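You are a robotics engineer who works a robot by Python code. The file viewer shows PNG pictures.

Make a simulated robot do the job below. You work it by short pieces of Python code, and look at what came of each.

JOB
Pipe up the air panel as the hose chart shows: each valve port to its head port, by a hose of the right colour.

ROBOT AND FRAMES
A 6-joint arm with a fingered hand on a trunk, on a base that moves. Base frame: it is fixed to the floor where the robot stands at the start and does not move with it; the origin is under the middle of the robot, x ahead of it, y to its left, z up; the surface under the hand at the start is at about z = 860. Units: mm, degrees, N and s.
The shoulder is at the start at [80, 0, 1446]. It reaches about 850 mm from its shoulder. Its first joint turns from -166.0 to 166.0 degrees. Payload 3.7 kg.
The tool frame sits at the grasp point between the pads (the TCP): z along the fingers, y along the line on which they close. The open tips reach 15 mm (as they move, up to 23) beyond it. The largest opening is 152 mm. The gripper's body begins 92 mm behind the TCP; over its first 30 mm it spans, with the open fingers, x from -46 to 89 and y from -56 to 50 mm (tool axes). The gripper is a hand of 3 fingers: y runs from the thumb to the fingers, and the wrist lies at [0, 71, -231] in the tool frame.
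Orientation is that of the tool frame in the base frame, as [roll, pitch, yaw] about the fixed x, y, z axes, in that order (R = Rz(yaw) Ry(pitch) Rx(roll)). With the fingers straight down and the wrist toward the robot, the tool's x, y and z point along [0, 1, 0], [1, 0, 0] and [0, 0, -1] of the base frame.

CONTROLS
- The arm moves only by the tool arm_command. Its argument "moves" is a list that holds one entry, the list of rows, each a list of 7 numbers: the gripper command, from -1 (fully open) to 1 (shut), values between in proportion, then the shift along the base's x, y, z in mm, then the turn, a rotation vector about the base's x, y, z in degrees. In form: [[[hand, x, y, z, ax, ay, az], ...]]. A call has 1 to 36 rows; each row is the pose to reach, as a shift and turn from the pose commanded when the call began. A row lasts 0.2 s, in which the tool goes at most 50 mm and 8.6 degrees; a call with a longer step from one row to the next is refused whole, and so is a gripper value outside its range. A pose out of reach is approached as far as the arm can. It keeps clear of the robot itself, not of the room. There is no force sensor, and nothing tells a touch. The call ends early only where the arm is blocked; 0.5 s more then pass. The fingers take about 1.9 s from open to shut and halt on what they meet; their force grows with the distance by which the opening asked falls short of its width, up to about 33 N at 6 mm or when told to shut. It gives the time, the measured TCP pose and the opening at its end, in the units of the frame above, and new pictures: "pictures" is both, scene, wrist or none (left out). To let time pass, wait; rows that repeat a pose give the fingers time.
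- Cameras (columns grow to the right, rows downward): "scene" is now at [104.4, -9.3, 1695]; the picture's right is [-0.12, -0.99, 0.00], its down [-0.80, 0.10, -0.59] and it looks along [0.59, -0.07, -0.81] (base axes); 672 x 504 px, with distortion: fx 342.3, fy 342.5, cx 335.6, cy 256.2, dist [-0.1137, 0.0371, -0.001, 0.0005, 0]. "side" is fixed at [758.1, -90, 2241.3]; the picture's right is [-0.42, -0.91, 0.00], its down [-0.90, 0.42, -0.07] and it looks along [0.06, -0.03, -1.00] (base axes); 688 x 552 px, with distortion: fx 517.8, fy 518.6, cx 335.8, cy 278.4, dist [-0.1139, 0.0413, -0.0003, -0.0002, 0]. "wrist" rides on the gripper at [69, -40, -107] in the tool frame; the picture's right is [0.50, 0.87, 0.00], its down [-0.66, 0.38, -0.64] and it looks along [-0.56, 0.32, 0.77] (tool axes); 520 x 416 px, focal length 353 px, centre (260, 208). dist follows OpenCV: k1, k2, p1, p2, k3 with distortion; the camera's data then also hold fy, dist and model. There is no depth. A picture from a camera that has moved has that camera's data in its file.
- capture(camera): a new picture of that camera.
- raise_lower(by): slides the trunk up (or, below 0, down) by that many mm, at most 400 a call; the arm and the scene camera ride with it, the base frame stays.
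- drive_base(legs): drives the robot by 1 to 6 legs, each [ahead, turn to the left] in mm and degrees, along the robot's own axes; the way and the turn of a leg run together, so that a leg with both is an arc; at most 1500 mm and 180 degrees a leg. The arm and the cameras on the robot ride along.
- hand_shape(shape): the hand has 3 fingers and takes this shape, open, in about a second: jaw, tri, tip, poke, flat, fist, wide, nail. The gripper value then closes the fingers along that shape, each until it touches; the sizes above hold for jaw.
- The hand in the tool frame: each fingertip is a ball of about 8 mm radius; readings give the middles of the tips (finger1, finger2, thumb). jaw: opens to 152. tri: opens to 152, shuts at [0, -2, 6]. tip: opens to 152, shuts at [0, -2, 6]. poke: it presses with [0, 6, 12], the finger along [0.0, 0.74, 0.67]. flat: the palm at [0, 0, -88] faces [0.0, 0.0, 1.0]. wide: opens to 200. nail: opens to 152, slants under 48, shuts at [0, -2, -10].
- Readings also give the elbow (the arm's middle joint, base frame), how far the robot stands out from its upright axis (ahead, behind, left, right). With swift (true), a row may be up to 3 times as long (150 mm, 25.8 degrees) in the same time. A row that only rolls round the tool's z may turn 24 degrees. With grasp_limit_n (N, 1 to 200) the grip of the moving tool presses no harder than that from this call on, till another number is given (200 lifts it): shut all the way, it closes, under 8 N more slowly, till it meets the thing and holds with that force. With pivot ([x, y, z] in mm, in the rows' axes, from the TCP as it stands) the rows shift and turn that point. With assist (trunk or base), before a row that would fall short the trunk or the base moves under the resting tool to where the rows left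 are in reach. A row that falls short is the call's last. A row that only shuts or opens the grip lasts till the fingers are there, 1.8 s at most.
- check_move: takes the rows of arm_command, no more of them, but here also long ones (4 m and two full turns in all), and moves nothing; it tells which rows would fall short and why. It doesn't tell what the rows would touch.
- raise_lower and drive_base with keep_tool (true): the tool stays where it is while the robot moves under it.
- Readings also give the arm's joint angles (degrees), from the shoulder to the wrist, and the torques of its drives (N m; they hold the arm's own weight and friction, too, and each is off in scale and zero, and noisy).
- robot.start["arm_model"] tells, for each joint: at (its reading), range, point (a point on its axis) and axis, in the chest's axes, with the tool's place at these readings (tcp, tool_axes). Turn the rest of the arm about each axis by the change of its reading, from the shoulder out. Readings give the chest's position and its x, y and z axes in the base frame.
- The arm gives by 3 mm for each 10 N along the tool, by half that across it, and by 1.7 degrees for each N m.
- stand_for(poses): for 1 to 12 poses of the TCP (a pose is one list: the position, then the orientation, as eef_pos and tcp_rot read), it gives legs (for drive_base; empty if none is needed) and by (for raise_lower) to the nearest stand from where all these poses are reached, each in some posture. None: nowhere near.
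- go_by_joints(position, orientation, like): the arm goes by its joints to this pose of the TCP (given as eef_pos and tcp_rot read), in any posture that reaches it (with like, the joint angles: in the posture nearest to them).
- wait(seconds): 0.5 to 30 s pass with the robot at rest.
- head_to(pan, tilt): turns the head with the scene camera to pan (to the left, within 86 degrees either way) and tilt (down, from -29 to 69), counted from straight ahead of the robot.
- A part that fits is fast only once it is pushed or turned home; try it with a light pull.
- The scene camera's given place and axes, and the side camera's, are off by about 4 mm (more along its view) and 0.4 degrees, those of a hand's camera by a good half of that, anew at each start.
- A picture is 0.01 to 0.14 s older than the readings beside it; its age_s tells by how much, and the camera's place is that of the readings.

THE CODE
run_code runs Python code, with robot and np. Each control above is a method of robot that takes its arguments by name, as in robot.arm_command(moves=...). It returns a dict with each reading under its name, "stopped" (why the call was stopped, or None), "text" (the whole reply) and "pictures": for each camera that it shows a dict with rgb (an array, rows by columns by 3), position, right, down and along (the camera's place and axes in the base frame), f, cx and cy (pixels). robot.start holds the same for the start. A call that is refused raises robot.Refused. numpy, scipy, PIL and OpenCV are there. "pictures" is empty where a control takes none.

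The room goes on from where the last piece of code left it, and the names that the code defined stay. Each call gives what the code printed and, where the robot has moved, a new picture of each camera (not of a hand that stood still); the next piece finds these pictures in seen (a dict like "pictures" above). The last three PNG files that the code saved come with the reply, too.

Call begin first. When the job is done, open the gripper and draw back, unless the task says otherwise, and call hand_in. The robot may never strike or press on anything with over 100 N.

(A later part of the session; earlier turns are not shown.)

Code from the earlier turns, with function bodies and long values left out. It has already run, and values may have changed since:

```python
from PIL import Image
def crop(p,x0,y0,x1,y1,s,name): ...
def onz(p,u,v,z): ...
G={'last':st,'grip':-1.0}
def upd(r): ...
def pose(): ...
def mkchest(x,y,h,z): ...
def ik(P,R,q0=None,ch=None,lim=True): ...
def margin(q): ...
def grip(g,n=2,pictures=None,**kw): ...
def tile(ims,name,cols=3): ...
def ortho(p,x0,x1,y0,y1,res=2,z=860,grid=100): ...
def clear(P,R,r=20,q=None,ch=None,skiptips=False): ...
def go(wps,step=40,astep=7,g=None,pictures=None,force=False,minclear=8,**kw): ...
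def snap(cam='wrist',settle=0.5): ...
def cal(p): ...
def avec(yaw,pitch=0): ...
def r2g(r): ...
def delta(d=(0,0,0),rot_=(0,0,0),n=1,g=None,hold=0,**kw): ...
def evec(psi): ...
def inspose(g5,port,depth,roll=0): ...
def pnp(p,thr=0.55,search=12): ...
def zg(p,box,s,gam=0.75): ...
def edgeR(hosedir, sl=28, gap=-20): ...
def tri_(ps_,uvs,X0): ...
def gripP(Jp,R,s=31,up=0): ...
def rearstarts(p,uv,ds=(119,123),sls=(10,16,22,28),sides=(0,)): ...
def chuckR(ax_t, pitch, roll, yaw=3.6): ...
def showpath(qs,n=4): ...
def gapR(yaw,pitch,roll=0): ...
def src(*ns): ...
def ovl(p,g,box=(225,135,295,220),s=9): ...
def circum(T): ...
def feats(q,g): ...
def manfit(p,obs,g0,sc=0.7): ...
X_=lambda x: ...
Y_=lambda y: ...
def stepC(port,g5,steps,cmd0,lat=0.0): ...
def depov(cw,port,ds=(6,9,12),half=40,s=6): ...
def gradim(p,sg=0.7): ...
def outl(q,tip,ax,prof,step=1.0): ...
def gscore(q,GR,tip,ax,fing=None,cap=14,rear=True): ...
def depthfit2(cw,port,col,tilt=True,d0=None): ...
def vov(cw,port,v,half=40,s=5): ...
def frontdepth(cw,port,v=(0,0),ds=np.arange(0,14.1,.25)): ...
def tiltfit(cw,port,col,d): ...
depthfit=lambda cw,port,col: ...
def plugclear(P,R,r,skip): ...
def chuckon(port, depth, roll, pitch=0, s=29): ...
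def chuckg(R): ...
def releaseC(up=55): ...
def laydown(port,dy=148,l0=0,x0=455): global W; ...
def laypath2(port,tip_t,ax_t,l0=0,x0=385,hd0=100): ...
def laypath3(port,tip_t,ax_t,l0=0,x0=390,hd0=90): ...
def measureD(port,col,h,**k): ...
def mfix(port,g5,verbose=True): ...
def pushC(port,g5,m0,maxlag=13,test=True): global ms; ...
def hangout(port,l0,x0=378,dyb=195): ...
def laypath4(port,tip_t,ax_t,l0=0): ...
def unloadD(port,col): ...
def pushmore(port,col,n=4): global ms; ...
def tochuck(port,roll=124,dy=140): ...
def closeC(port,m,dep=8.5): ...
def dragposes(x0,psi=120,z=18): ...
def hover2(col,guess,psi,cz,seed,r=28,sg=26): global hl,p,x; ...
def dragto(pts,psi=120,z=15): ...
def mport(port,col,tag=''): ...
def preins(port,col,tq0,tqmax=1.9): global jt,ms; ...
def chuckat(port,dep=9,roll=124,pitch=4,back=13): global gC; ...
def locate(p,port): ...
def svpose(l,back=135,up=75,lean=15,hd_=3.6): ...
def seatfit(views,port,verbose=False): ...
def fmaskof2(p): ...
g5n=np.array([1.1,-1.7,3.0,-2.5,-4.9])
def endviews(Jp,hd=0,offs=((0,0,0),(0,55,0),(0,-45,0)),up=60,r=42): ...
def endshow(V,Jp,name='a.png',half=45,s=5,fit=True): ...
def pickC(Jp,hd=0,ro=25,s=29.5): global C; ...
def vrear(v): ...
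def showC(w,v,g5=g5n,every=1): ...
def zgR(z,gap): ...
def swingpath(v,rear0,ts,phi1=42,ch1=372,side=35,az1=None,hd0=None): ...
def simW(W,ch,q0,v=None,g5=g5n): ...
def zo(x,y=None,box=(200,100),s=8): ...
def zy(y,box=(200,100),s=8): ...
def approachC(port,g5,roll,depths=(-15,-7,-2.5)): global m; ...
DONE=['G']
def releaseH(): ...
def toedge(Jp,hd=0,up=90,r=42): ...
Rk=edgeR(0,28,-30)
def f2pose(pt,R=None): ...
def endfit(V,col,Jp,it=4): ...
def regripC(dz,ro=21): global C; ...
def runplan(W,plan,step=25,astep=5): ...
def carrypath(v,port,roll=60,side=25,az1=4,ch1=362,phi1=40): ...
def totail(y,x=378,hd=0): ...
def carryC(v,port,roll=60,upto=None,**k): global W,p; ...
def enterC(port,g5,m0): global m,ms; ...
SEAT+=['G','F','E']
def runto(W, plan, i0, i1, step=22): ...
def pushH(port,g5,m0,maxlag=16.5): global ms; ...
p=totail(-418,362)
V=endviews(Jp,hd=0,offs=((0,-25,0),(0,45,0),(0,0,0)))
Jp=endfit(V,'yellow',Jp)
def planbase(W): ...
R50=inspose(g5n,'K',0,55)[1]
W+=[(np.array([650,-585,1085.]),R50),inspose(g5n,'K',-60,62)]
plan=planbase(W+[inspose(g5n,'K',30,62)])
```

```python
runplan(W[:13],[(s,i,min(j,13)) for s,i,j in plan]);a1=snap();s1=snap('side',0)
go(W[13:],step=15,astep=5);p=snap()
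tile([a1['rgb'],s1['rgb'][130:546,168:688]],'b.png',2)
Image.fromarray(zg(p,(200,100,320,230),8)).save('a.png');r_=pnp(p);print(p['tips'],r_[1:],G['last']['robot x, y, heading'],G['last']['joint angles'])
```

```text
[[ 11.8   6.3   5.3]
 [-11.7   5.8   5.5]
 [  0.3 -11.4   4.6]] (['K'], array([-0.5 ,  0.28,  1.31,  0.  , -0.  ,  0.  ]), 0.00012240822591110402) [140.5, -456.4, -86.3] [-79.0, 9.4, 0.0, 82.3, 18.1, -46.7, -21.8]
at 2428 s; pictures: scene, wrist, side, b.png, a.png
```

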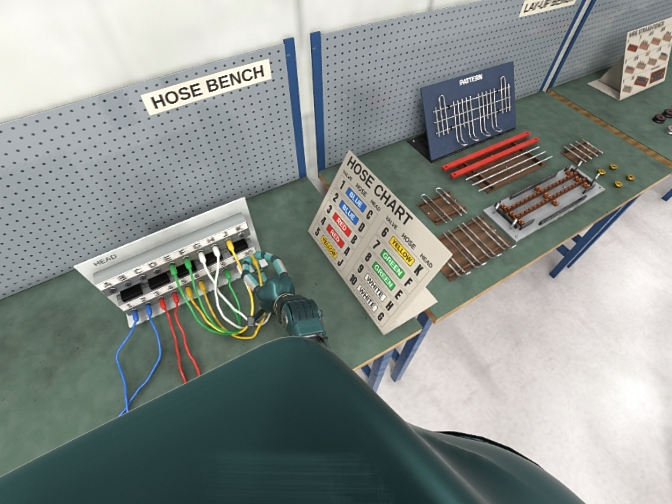

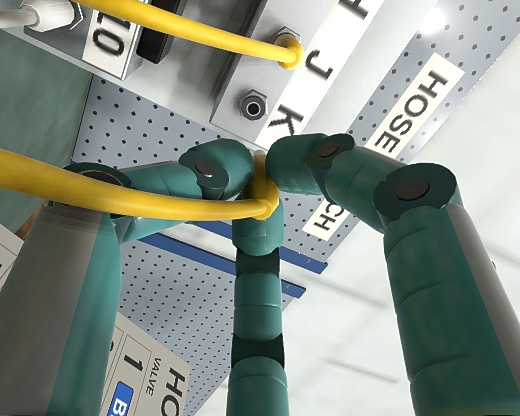

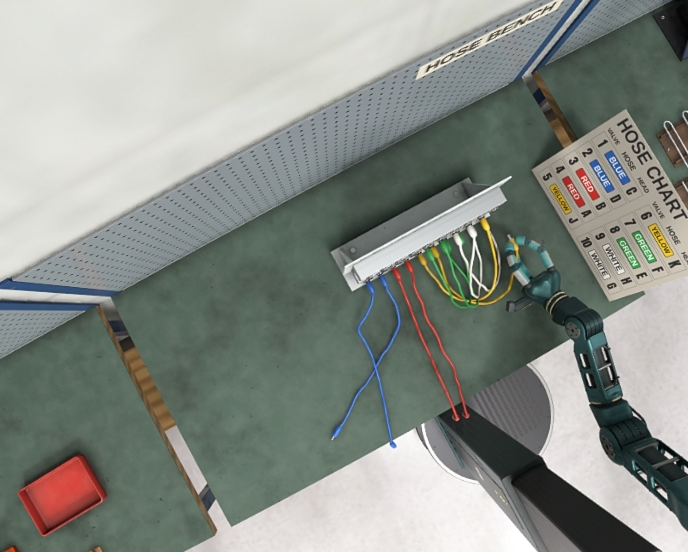

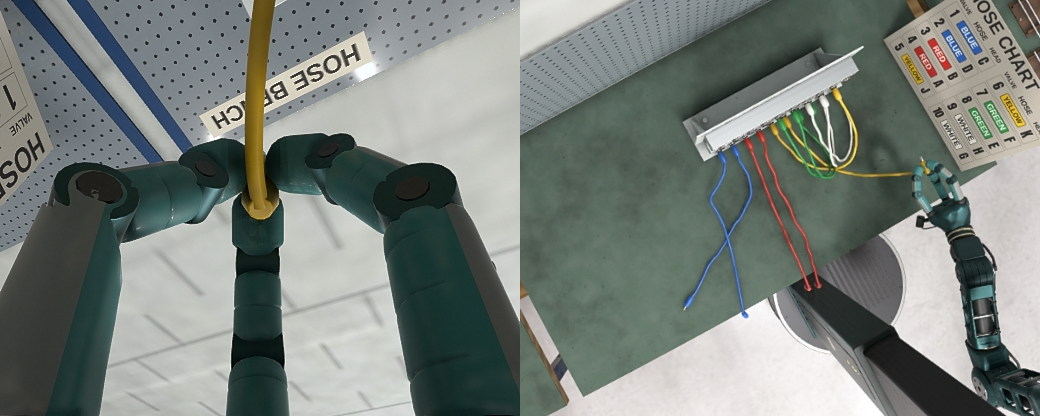

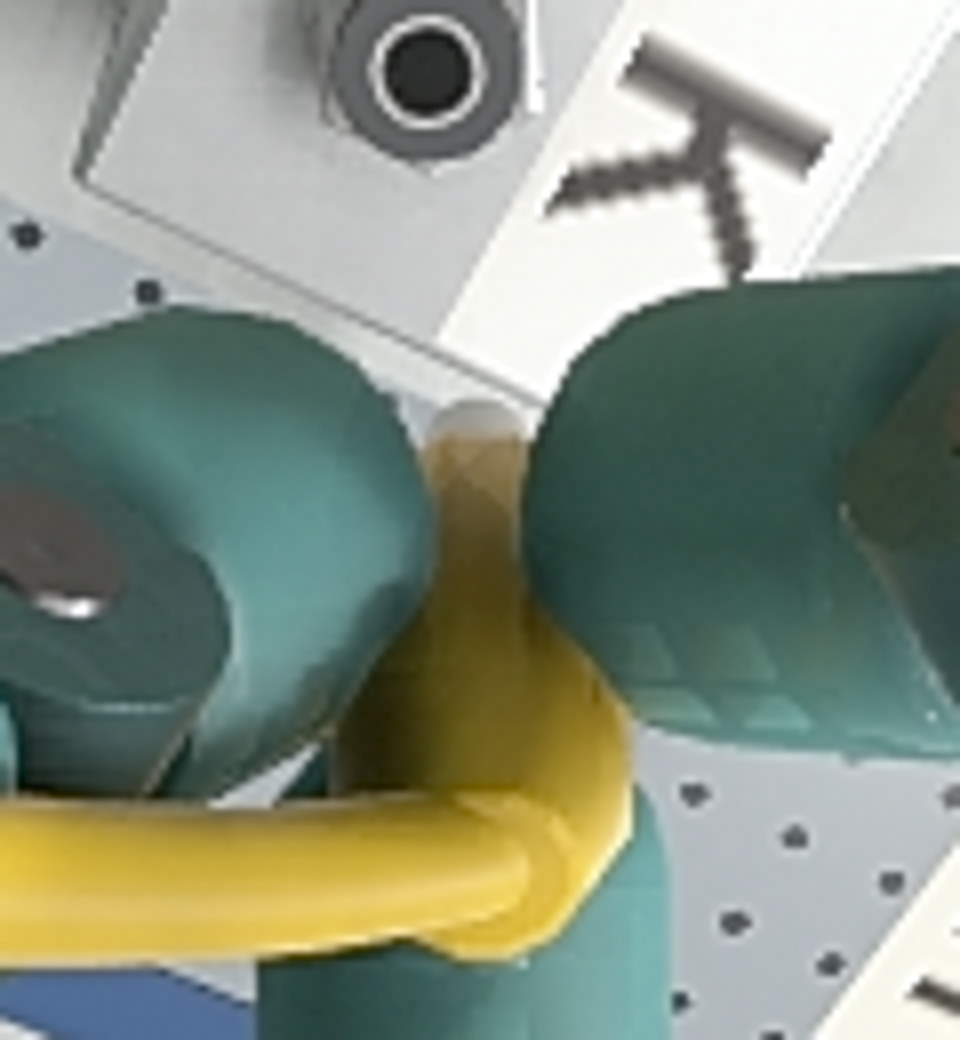

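```python
obs=dict(wl=(zo(328),.4),wr=(zo(634),.4),rb=(zy(962),.4),rr=(zo(586),.8),st=(zy(436),.5),tt=(zy(398),.3),tx=(zo(478),.4))
g5=manfit(p,obs,g5n);print(g5)
G['off']=np.array([-0.6,0.4,1.2]);m=approachC('K',g5,66)
ent=enterC('K',g5,m);print(ent)
```

```text
cc [0.15 1.27 5.18] res [ 0.9 -0.5  0.1 -0.1 -0.2  0.1  0.1  0.3  1.6 -0. ] tip (array([-1.12,  0.72, 30.93]), array([-0.04,  0.02,  1.  ])) sd [0.4  0.27 0.78] [0.4 0.5]
[ 0.14  0.05  0.96 -1.29 -2.41]
d,l,u [-27.2  -0.3   0.9] ang [-0.1 -0. ] ['K'] off [-0.6  0.1  0.5 -0.   0.  -0. ] tq [-0.54, 9.67, 1.18, 4.11]
d,l,u [-14.7   0.4  -0.1] ang [-0.1  0. ] ['K'] off [-0.4  0.2 -0.5 -0.   0.  -0. ] tq [-1.02, 10.33, 1.58, 4.11]
d,l,u [-6.5 -0.1  0.9] ang [-0.1  0. ] ['K'] off [-0.6  0.3  1.1 -0.   0.  -0. ] tq [-1.3, 10.29, 1.37, 3.92]
d,l,u [-2.8  0.1 -0.9] ang [-0.1 -0. ] ['lab0.87'] off [-0.6 -0.1  0.5  0.   0.   0. ] tq [-0.99, 11.22, 1.13, 4.01]
d,l,u [-0.2 -0.9  0.5] ang [-0.1 -0. ] ['lab0.84'] off [-0.6  0.9  1.   0.   0.   0. ] tq [-0.56, 11.55, 0.85, 3.98]
d,l,u [-6.   1.2 -1. ] ang [-0.  0.] ['lab0.85'] off [-0.6  0.5  1.   0.   0.   0. ] tq [-0.46, 10.05, 1.2, 4.0]
d,l,u [-0.5 -1.   0.6] ang [-0.1 -0. ] ['lab0.84'] off [-0.7  2.1  1.1  0.   0.   0. ] tq [-0.75, 11.71, 1.01, 3.88]
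cmd 1.4 d,l,u [ 1.2 -0.4 -0. ] ang [-0.1 -0. ] 1 tq [-1.08, 11.21, 0.83, 3.75, 0.32, 1.13, 0.31] tips [5.3 5.5 4.6]
cmd 3.2 d,l,u [ 3.6 -0.5  0.3] ang [-0.1  0.1] 1 tq [-1.72, 11.87, 1.05, 4.1, 0.36, 1.35, 0.14] tips [5.3 5.5 4.6]
True
at 2439 s; pictures: scene, wrist, side, a.png, b.png
```

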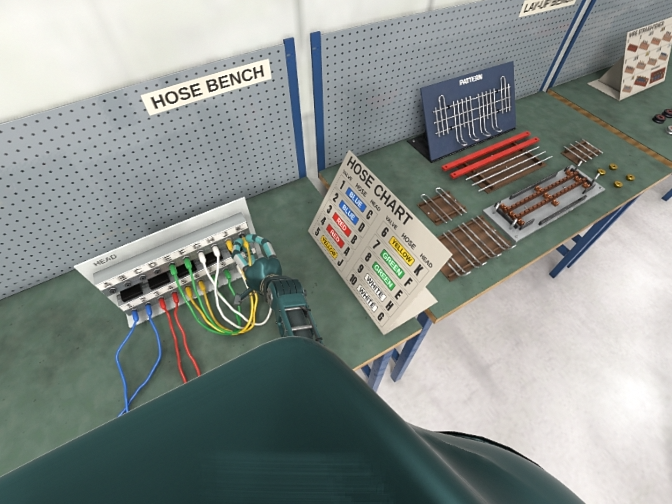

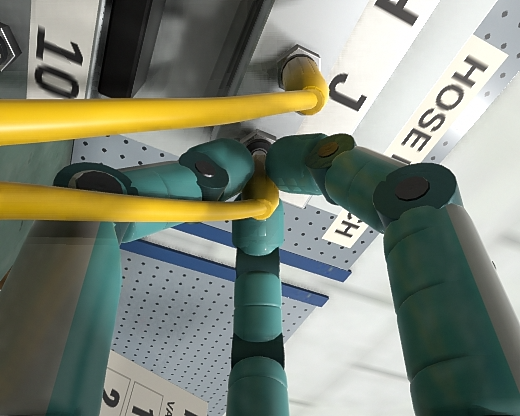

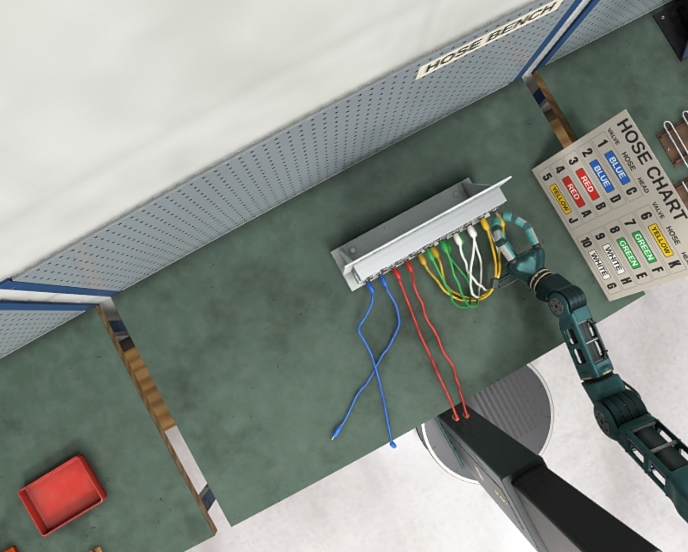

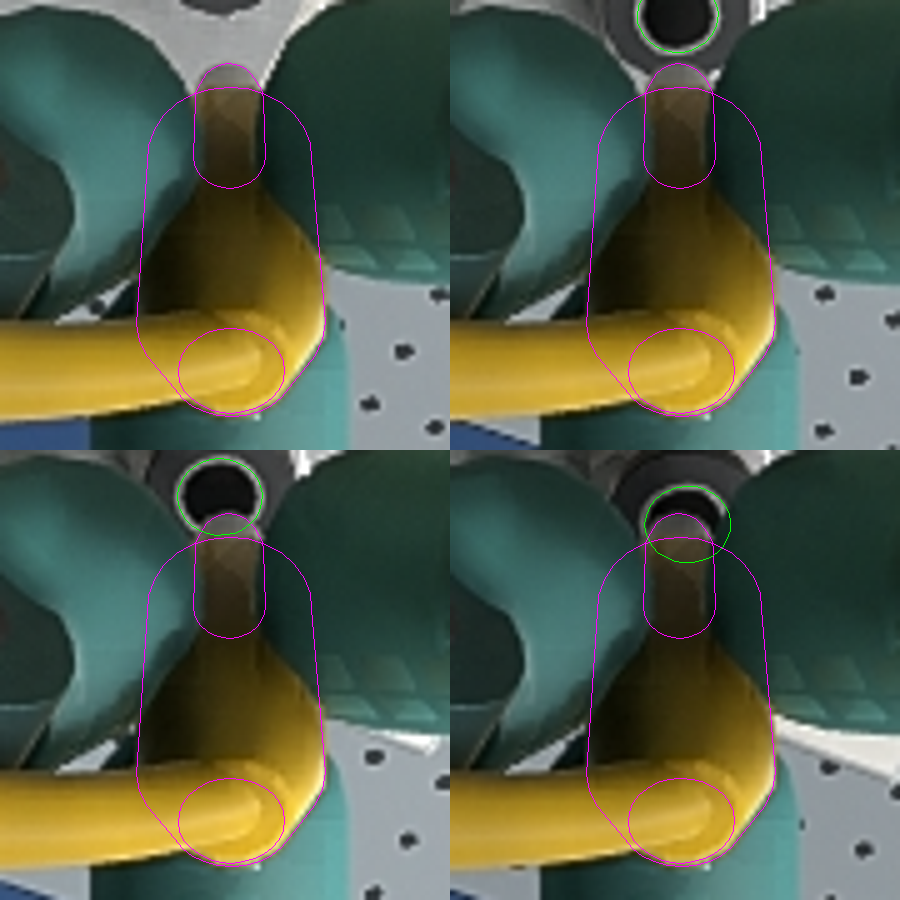

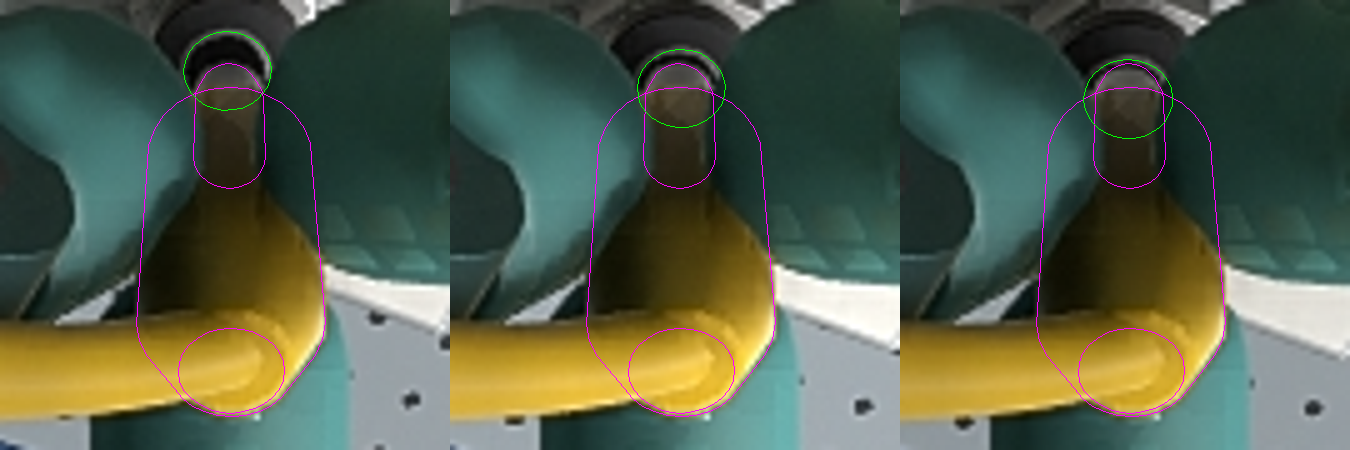

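```python
ok=pushH('K',g5,m);print(ok)
```

```text
cmd 5.7 d,l,u [ 4.4 -0.5  0.5] ang [-0.1 -0.1] 1 tq [-0.82, 12.77, 0.88, 4.92, 0.45, 1.64, 0.18] tips [5.3 5.5 4.6]
cmd 8.2 d,l,u [ 6.4 -0.7  0.4] ang [-0.2 -0. ] 1 tq [-1.35, 13.56, 1.44, 5.04, 0.5, 1.58, 0.26] tips [5.3 5.5 4.6]
cmd 10.7 d,l,u [ 7.2 -0.2 -0.2] ang [-0.2 -0. ] 1 tq [-1.62, 14.43, 2.01, 4.57, 0.39, 1.6, 0.16] tips [5.3 5.5 4.6]
cmd 13.2 d,l,u [ 8.6 -0.3  0.1] ang [-0.2 -0.1] 1 tq [-1.7, 15.22, 1.15, 5.22, 0.54, 1.79, 0.07] tips [5.3 5.5 4.6]
cmd 15.7 d,l,u [ 9.7 -0.6 -0.1] ang [-0.2 -0.1] 1 tq [-1.31, 15.95, 0.88, 5.0, 0.47, 2.04, 0.16] tips [5.3 5.5 4.6]
cmd 18.2 d,l,u [11.1 -0.5 -0.2] ang [-0.1 -0. ] 1 tq [-1.96, 17.16, 1.08, 5.47, 0.65, 2.06, 0.12] tips [5.3 5.5 4.6]
cmd 20.7 d,l,u [16.  -1.1  0.3] ang [-0.1 -0.1] 1 tq [-2.04, 16.45, 1.4, 5.15, 0.51, 1.91, 0.18] tips [5.3 5.5 4.6]
cmd 21.7 d,l,u [16.  -1.1  0.3] ang [-0.1 -0.1] 1 tq [-1.7, 16.89, 0.73, 4.69, 0.55, 1.94, 0.25] tips [5.3 5.5 4.6]
cmd 15.5 d,l,u [15.5 -1.1  0.6] ang [-0.1 -0.1] 1 tq [-1.72, 13.66, 0.74, 4.76, 0.51, 1.66, 0.1] tips [5.3 5.5 4.6]
cmd 10.0 d,l,u [13.2 -0.6  0.5] ang [-0.2 -0.1] 1 tq [-1.62, 10.96, 0.91, 4.42, 0.41, 1.15, 0.01] tips [5.3 5.5 4.6]
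cmd 14.5 d,l,u [13.5 -0.6  0.3] ang [-0.2 -0.1] 1 tq [-1.96, 13.91, 1.32, 4.72, 0.56, 1.48, 0.06] tips [5.3 5.5 4.6]
front [8.0, 8.0, 8.25, 7.75, 8.25, 9.0, 10.0, 13.75, 13.75, 13.75, 13.0, 13.0]
True
at 2450 s; pictures: scene, wrist, side, c.png
```

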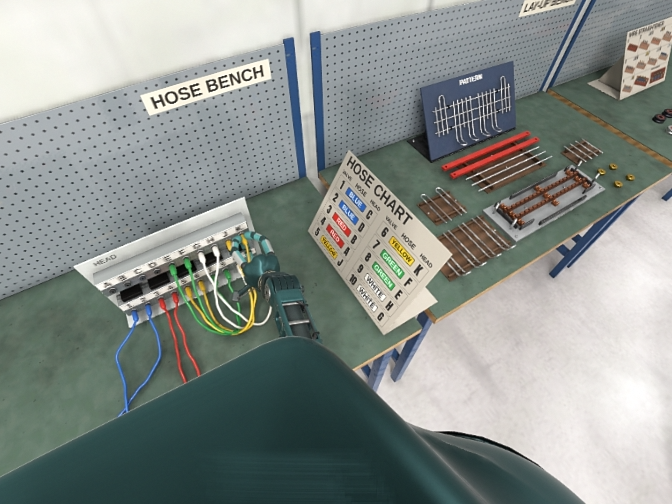

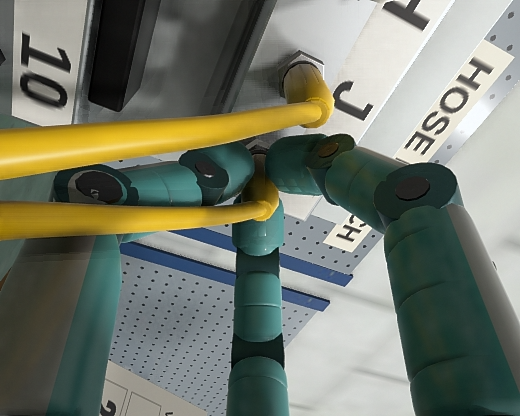

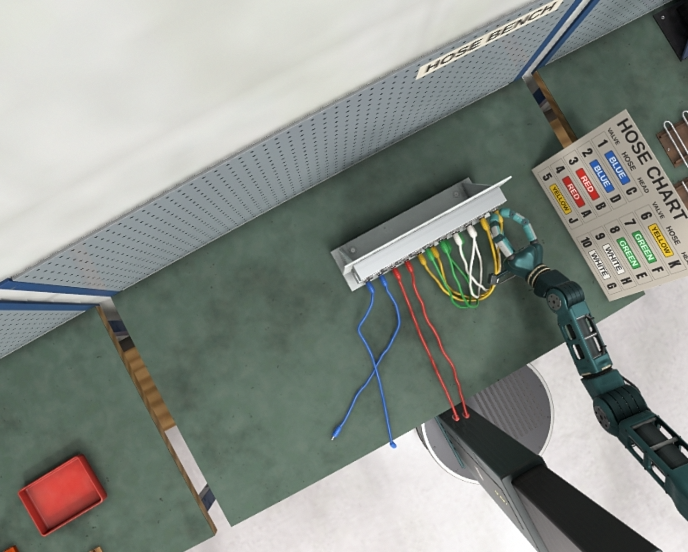

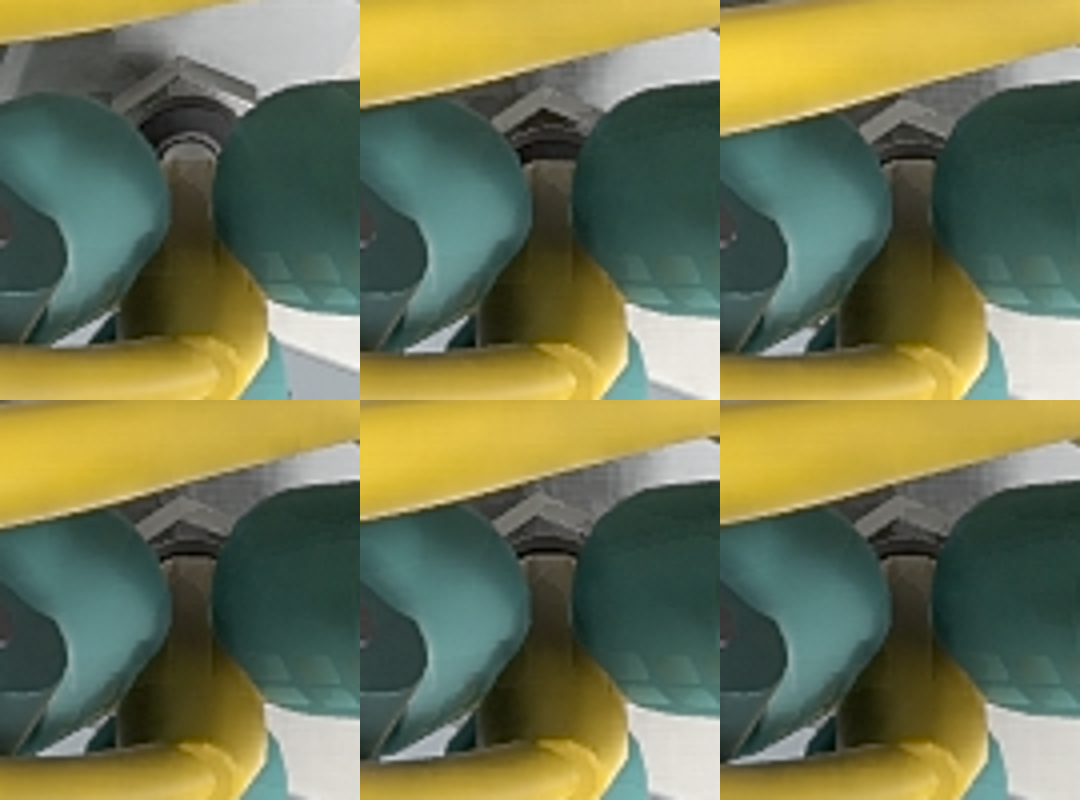

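```python
ms=stepC('K',g5,[-8.5,5.0],14.5);fd=[frontdepth(k['cw'],'K') for k in ms];print(fd)
if fd[0][0]>12:
    DONE.append('K');SEAT.append('K');releaseH();p=totail(-300,355)
```

```text
cmd 6.0 d,l,u [12.  -0.6  0.9] ang [-0.2  0. ] 1 tq [-1.77, 7.97, 1.39, 3.55, 0.34, 0.82, -0.03] tips [5.3 5.5 4.6]
cmd 11.0 d,l,u [12.5 -0.7  0.6] ang [-0.2 -0. ] 1 tq [-1.21, 11.38, 1.44, 3.81, 0.3, 1.03, -0.03] tips [5.3 5.5 4.6]
[(12.25, 27.4), (12.0, 25.9)]
base [127.4, -270.1, -86.5]
[-71. -35.   0. 118.  58. -62.  71.] {'margin': 18.8, 'err': 0.0, 'maxjump': 4.3, 'q': array([-71.19, -34.93,   0.  , 118.03,  57.69, -61.78,  71.38]), 'clear': (53.9, 'table', 'f2tip')}
at 2467 s; pictures: scene, wrist, side, a.png
```

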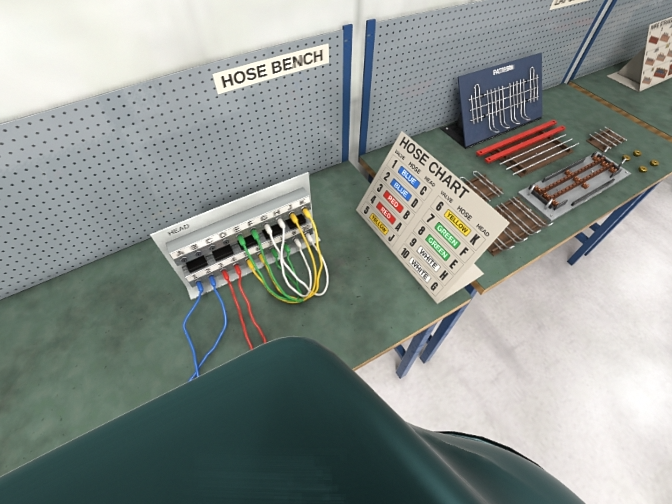

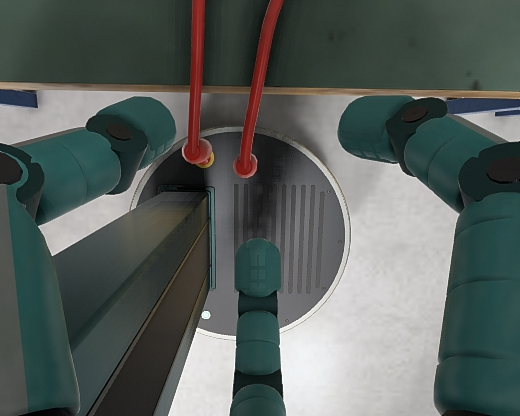

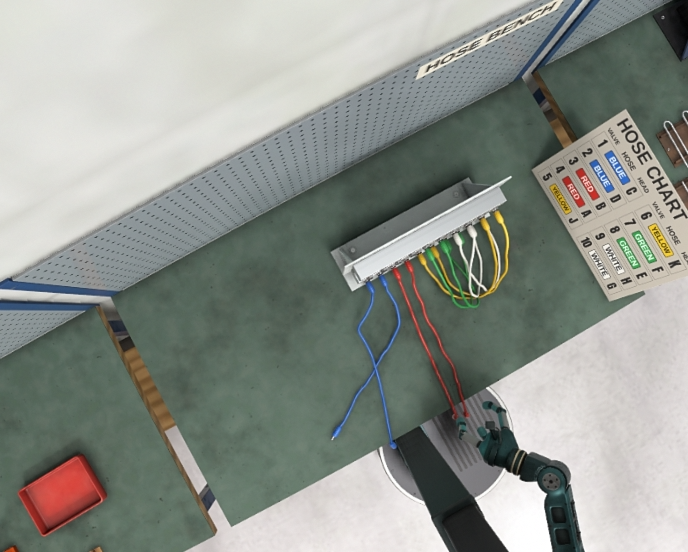

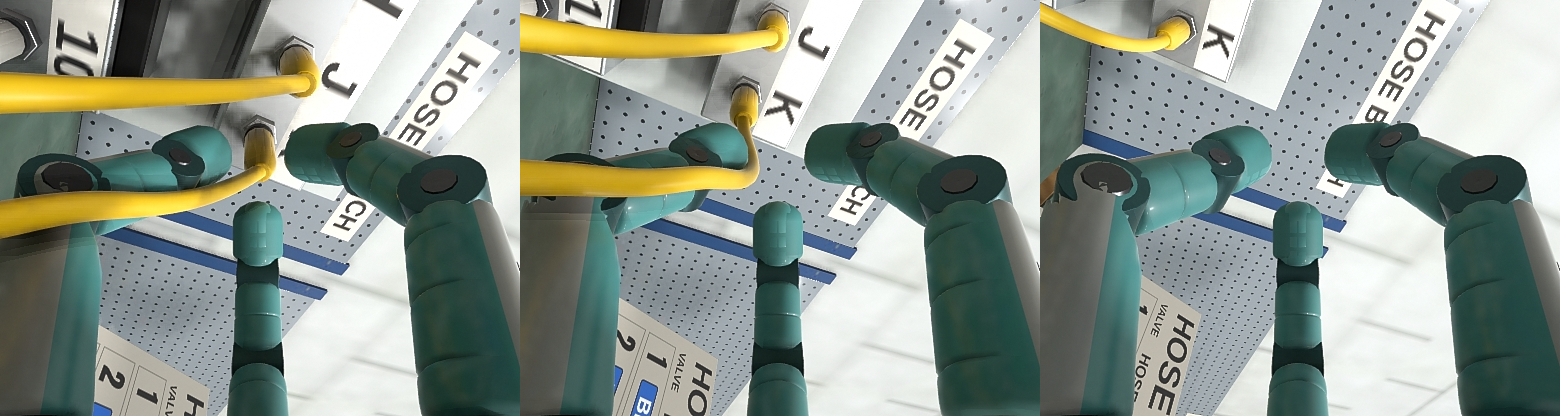

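```python
grip(r2g(50),3)
print([onz(p,u,80,863.3).round(1) for u in (197,258)],onz(p,230,86,860).round(1))
ym=(onz(p,197,75,863.3)[1]+onz(p,259,75,863.3)[1])/2
go([f2pose([409,ym,900])],step=30,minclear=5);go([f2pose([409,ym,869.5])],step=10,minclear=-3);a1=snap()
go([f2pose([412,ym-55,869.5])],step=7,minclear=-3);a2=snap();go([f2pose([412,ym-52,900])],step=10,minclear=-3)
go([(gripP(np.array([358,-300,852.]),Rk,29.5,85),Rk)],step=25);p=cal(snap())
tile([a1['rgb'],a2['rgb']],'a.png',2)
```

```text
[array([ 398.3, -266.8,  863.3]), array([ 400.8, -297.4,  863.3])] [ 397.2 -283.2  860. ]
at 2477 s; pictures: scene, wrist, side, a.png
```

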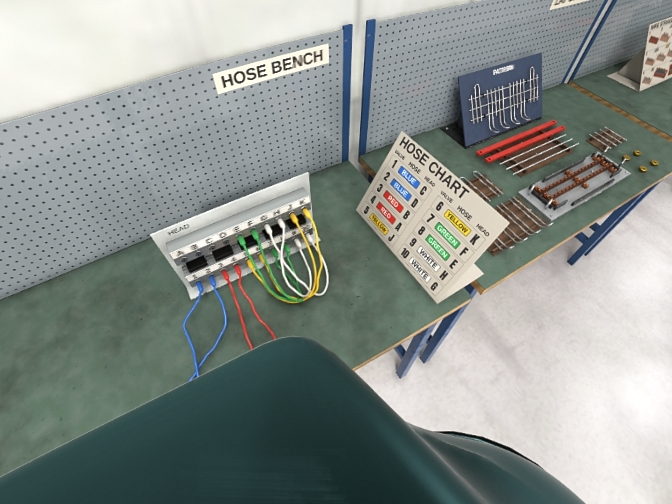

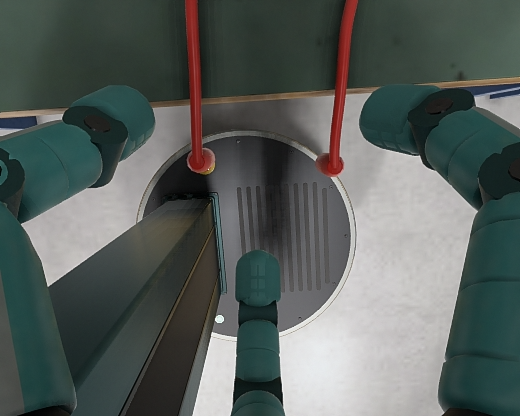

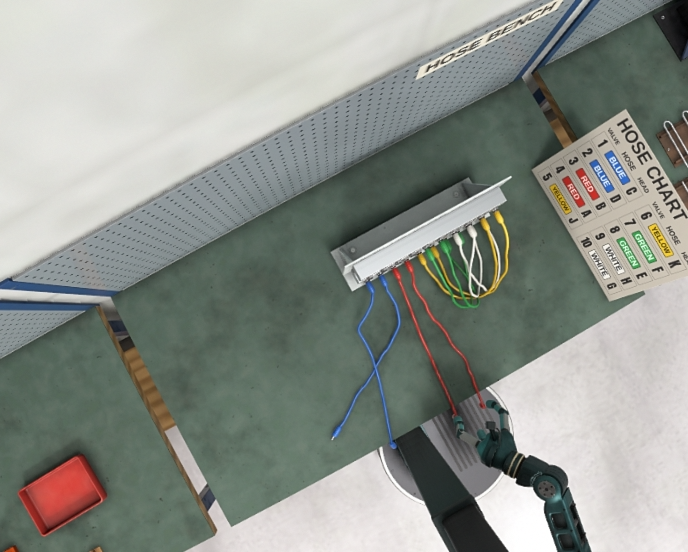

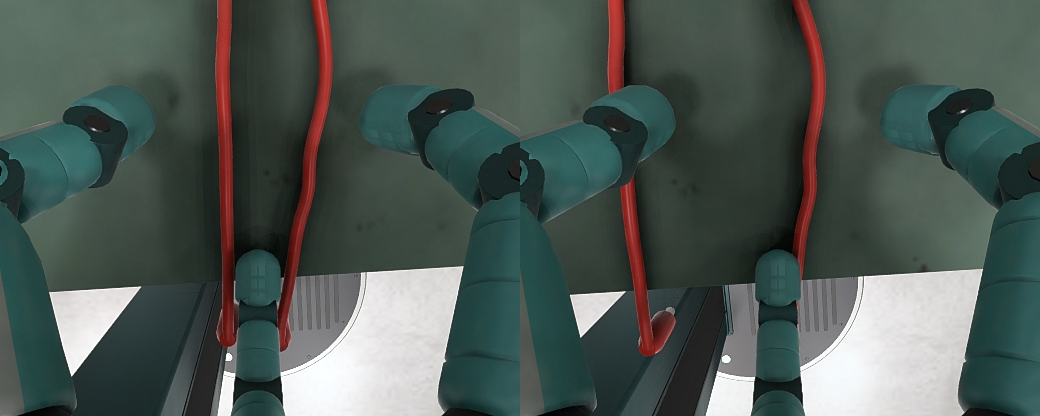

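```python
p=totail(-80,372);crop(p,160,20,360,240,4,'a.png')
```

```text
base [110.9, -51.6, -86.2]
[-76. -30.   0. 116.  55. -60.  77.] {'margin': 18.6, 'err': 0.0, 'maxjump': 4.6, 'q': array([-75.57, -29.86,   0.  , 116.02,  55.23, -59.81,  77.05]), 'clear': (44.5, 'table', 'f2tip')}
at 2487 s; pictures: scene, wrist, side, a.png
```

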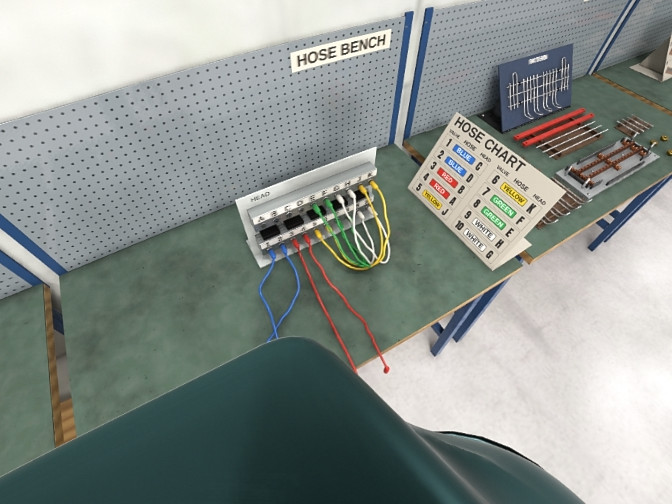

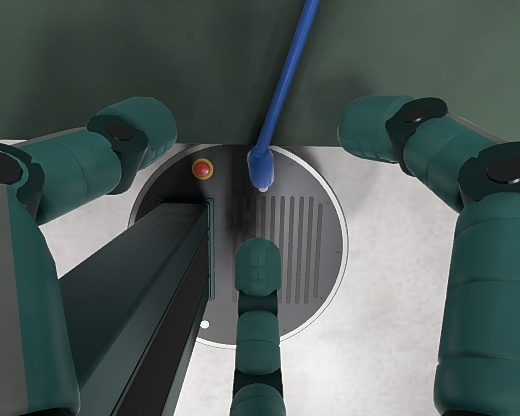

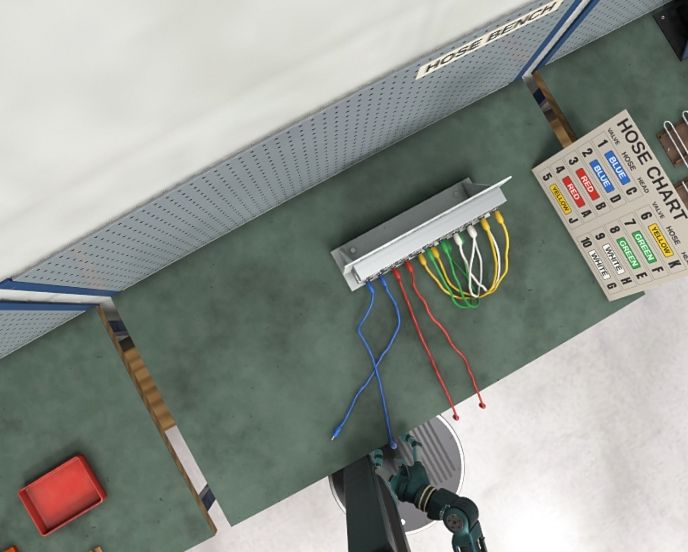

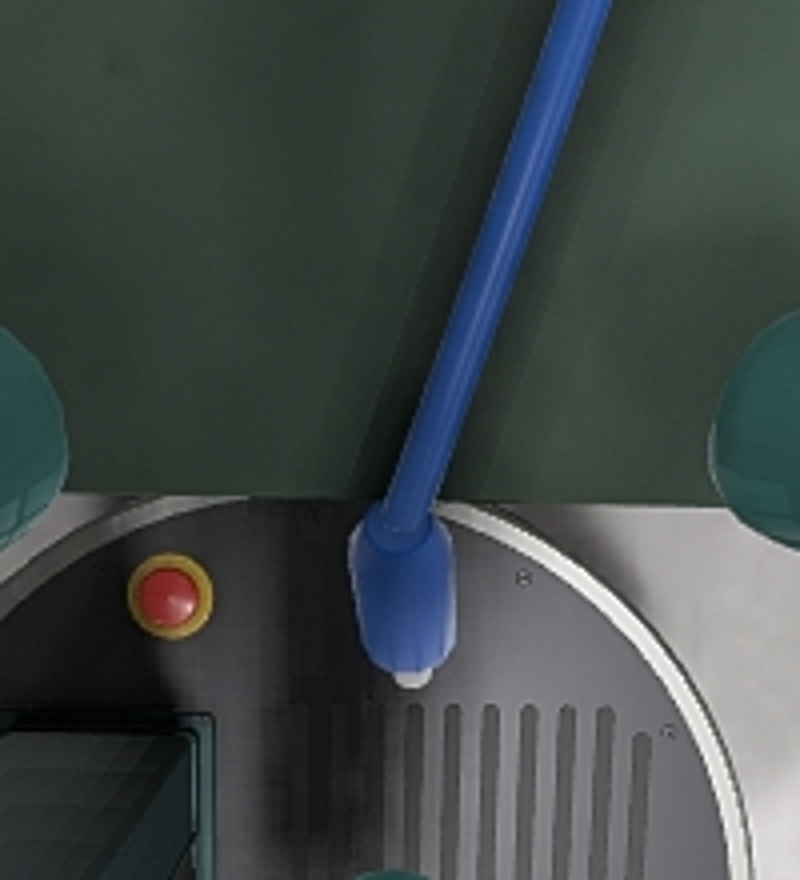

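```python
grip(r2g(50),3)
h1=onz(p,289,66,863.3);h2=onz(p,306,14,863.3);print(h1,h2)
pt=h1+(h2-h1)*(447-h1[0])/(h2[0]-h1[0]);print(pt)
go([f2pose([pt[0],pt[1],895])],step=30,minclear=5);p1=cal(snap())
Image.fromarray(ortho(p1,400,500,-150,-50,res=0.15,z=863.3,grid=10)).save('a.png');print(pose()[0]+pose()[1]@np.array(G['last']['fingertips'][1]))
```

```text
[423.89 -89.14 863.3 ] [448.18 -94.93 863.3 ]
[447.   -94.65 863.3 ]
[449.16 -93.15 894.69]
at 2490 s; pictures: scene, wrist, side, a.png
```

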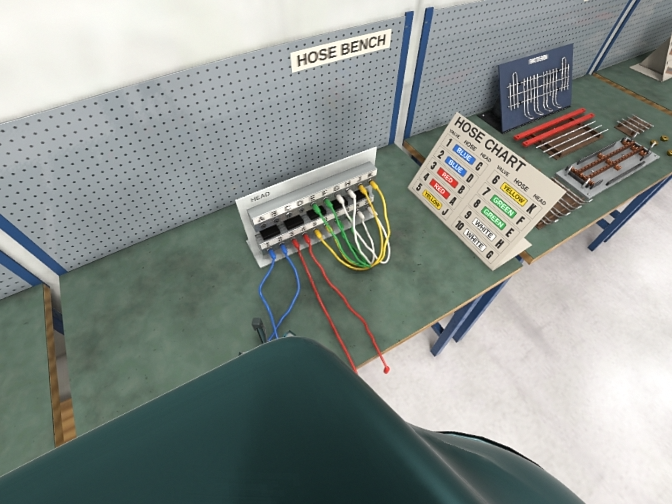

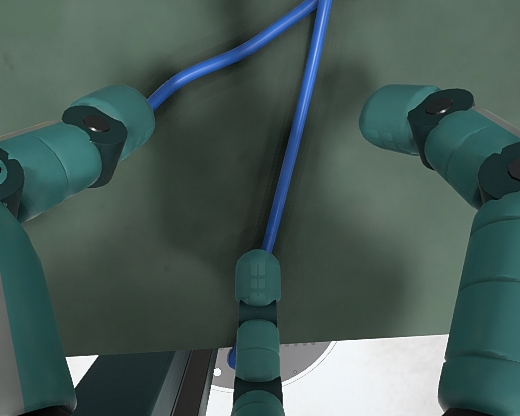

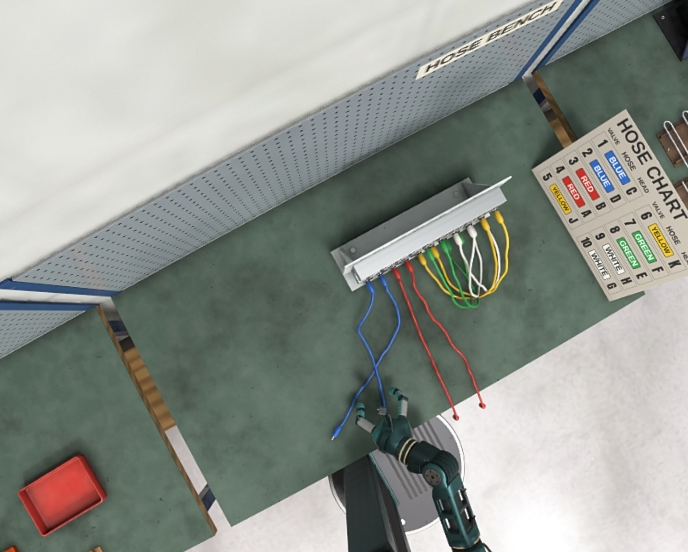

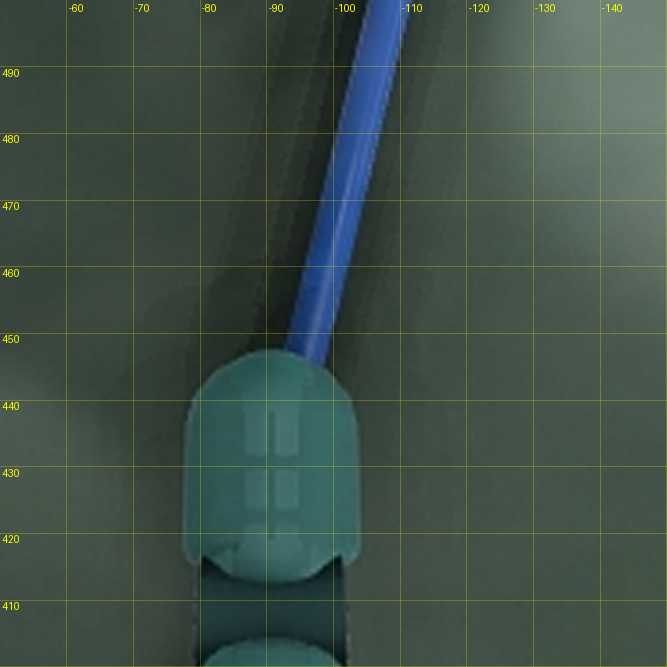

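```python
go([f2pose([447,-95,880])],step=8,minclear=0);go([f2pose([447,-95,872.3])],step=3,minclear=-3);a1=snap();print(G['last']['joint torques'],pose()[0]+pose()[1]@np.array(G['last']['fingertips'][1]))
go([f2pose([432,-108,872.3])],step=4,minclear=-3);a2=snap()
go([f2pose([417,-132,872.3])],step=4,minclear=-3);a3=snap();print(G['last']['joint torques'],pose()[0]+pose()[1]@np.array(G['last']['fingertips'][1]))
go([f2pose([417,-132,900])],step=6,minclear=-3)
R=edgeR(0,28,-25);go([(gripP(np.array([358,-115,856.]),R,29.5,70),R)],step=25,g=r2g(42));p=cal(snap())
tile([a1['rgb'],a2['rgb'],a3['rgb']],'a.png',3)
```

```text
[-1.04, 2.74, 1.56, 3.43, 0.27, 0.61, 0.19] [446.17 -93.46 873.22]
[0.36, -1.01, 0.83, 0.3, -0.68, -0.01, 0.38] [ 417.68 -130.58  873.08]
at 2501 s; pictures: scene, wrist, side, a.png
```

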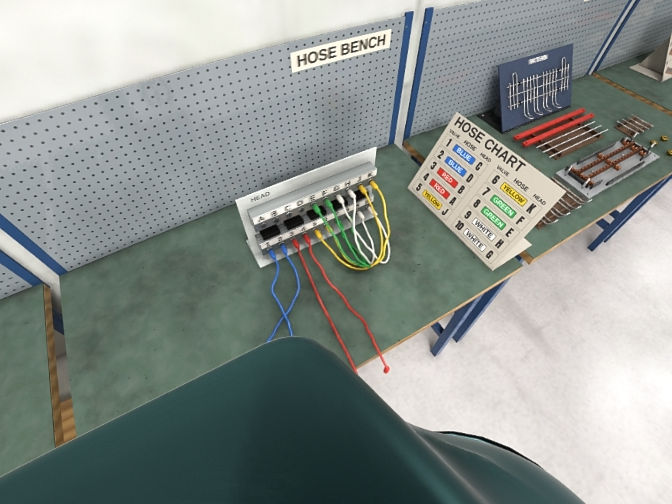

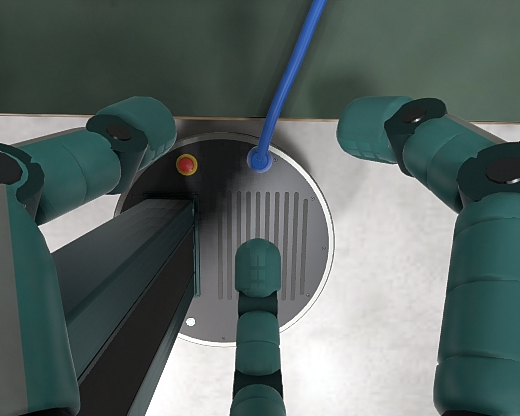

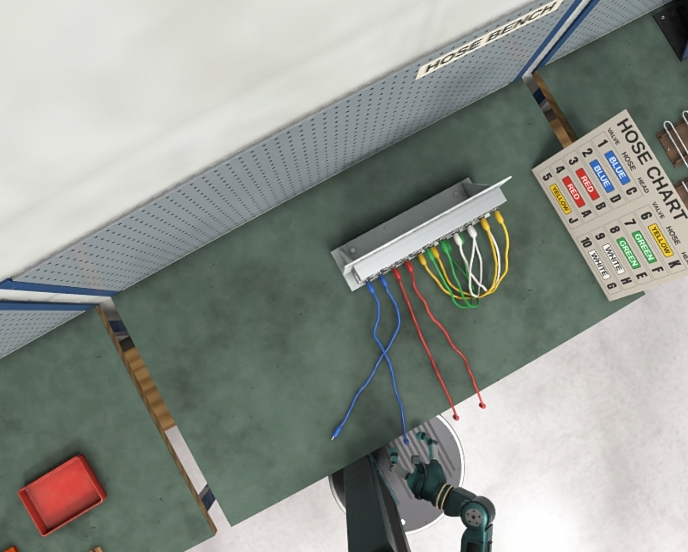

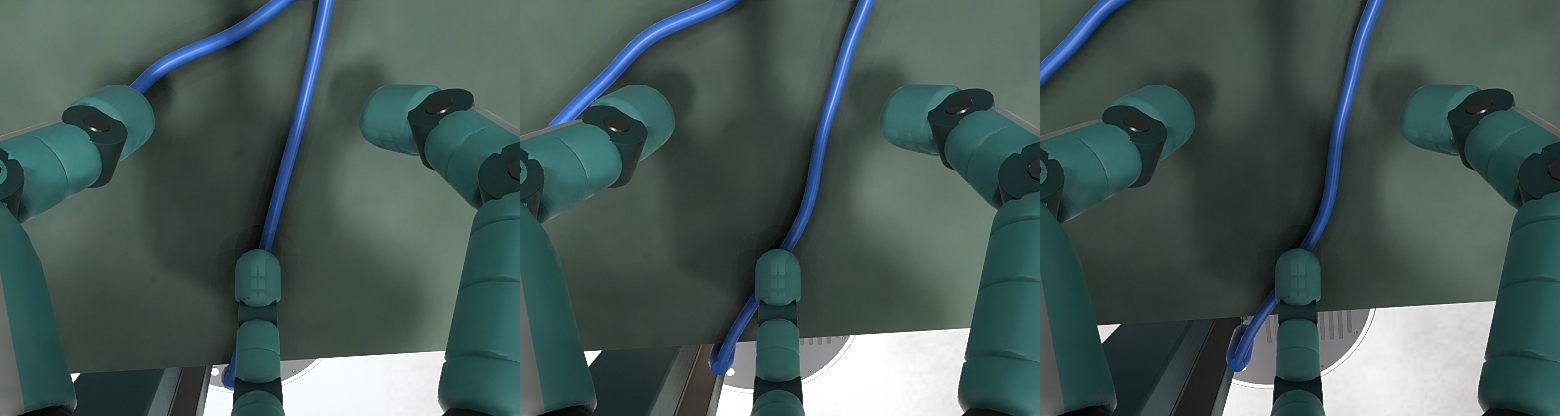

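```python
Jp=onz(p,259,160,860);print(Jp,onz(p,260,118,860))
r=upd(robot.drive_base(legs=[[40,0]],keep_tool=True));print(r['stopped'],G['last']['robot x, y, heading'])
V=endviews(Jp,hd=0,offs=((0,-25,0),(0,45,0),(0,0,0)));Jp=endfit(V,'blue',Jp);print('edge',onz(V[2],260,128,860))
for hd_ in (0,-8,-15):
    R=edgeR(hd_,28,-25);print(hd_,[clear(gripP(Jp,R,28),R,r_) for r_ in (23,20,13)])
```

```text
[ 366.06 -115.77  860.  ] [ 387.62 -114.56  860.  ]
None [119.5, -91.1, -86.3]
-> [ 364.9 -115.6  862. ] [-0.7 -0.5 -0.4  0.   1.2  0.5]
-> [ 365.  -115.6  862.3] [-0.7 -0.5 -0.4 -0.   1.1  0.6]
-> [ 365.  -115.5  862.3] [-0.7 -0.6 -0.4 -0.1  1.1  0.6]
-> [ 365.  -115.6  862.3] [-0.7 -0.6 -0.4 -0.1  1.1  0.7]
edge [ 390.47 -113.28  860.  ]
0 [(5.5, 'table', 'f1tip'), (6.9, 'table', 'f1tip'), (10.1, 'table', 'f1tip')]
-8 [(3.8, 'table', 'thtip'), (5.4, 'table', 'thtip'), (9.2, 'table', 'thtip')]
-15 [(1.6, 'table', 'thtip'), (3.5, 'table', 'thtip'), (7.9, 'table', 'thtip')]
at 2507 s; pictures: scene, wrist, side, a.png
```

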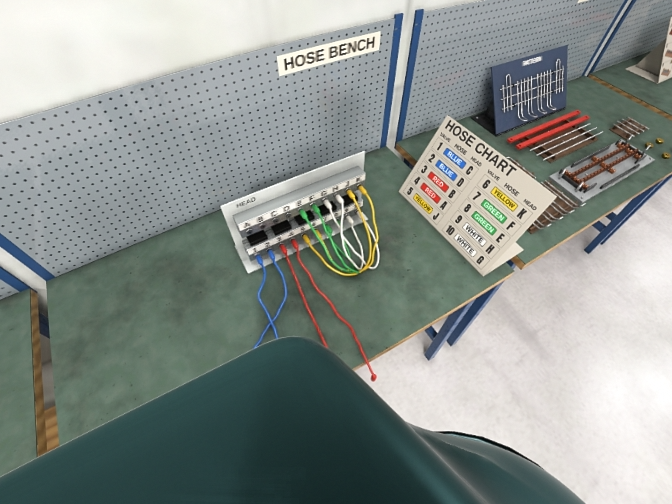

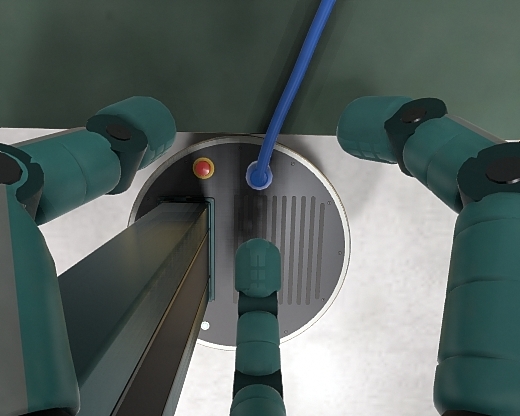

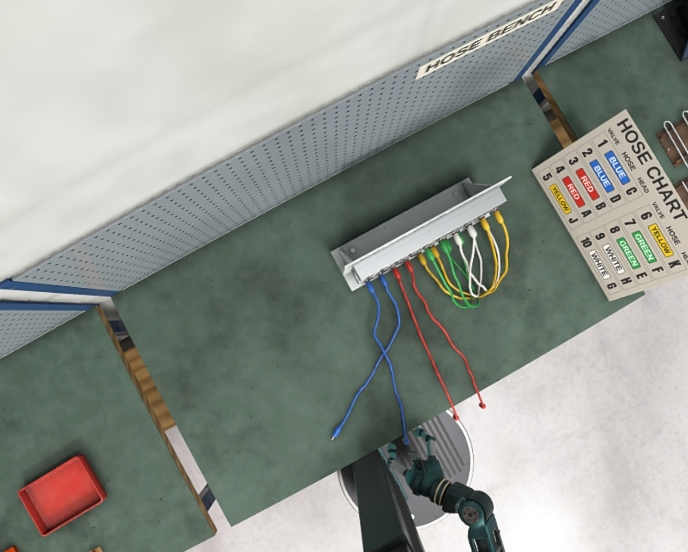

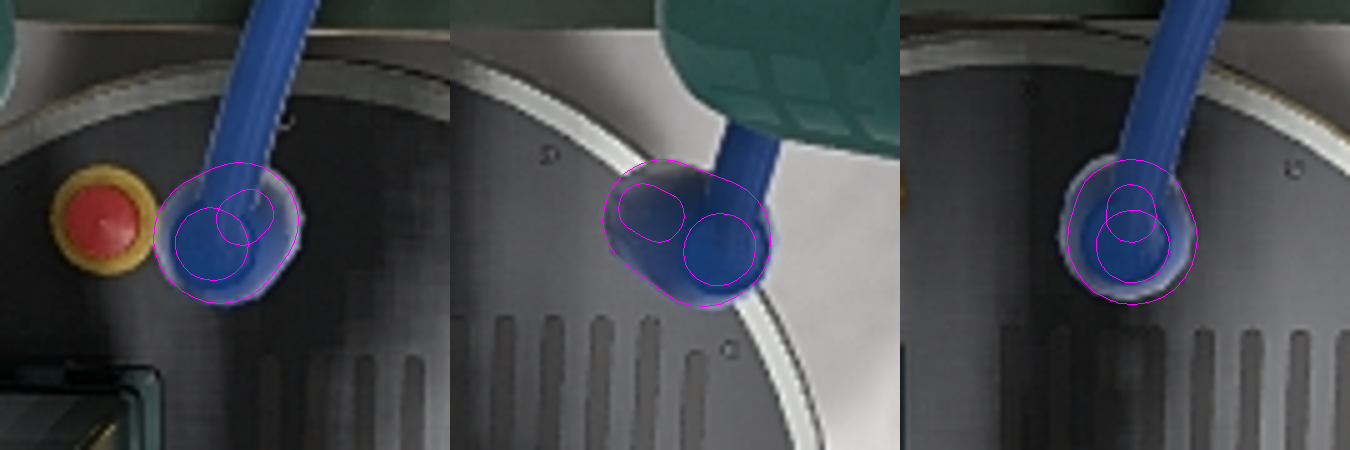

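```python
pickC(Jp+[0.5,0,0],hd=-7,ro=21,s=27.5)
```

```text
5 [[11.9, 7.5, 5.7], [-11.8, 6.7, 5.5], [0.5, -11.4, 6.1]] 10.7
10 [[10.9, 6.9, 6.3], [-11.0, 7.0, 5.2], [-0.2, -12.0, 5.6]] 11.1
18 [[10.7, 5.3, 5.8], [-11.0, 5.8, 5.3], [-0.8, -11.2, 4.8]] 10.5
at 2513 s; pictures: scene, wrist, side, a.png
```

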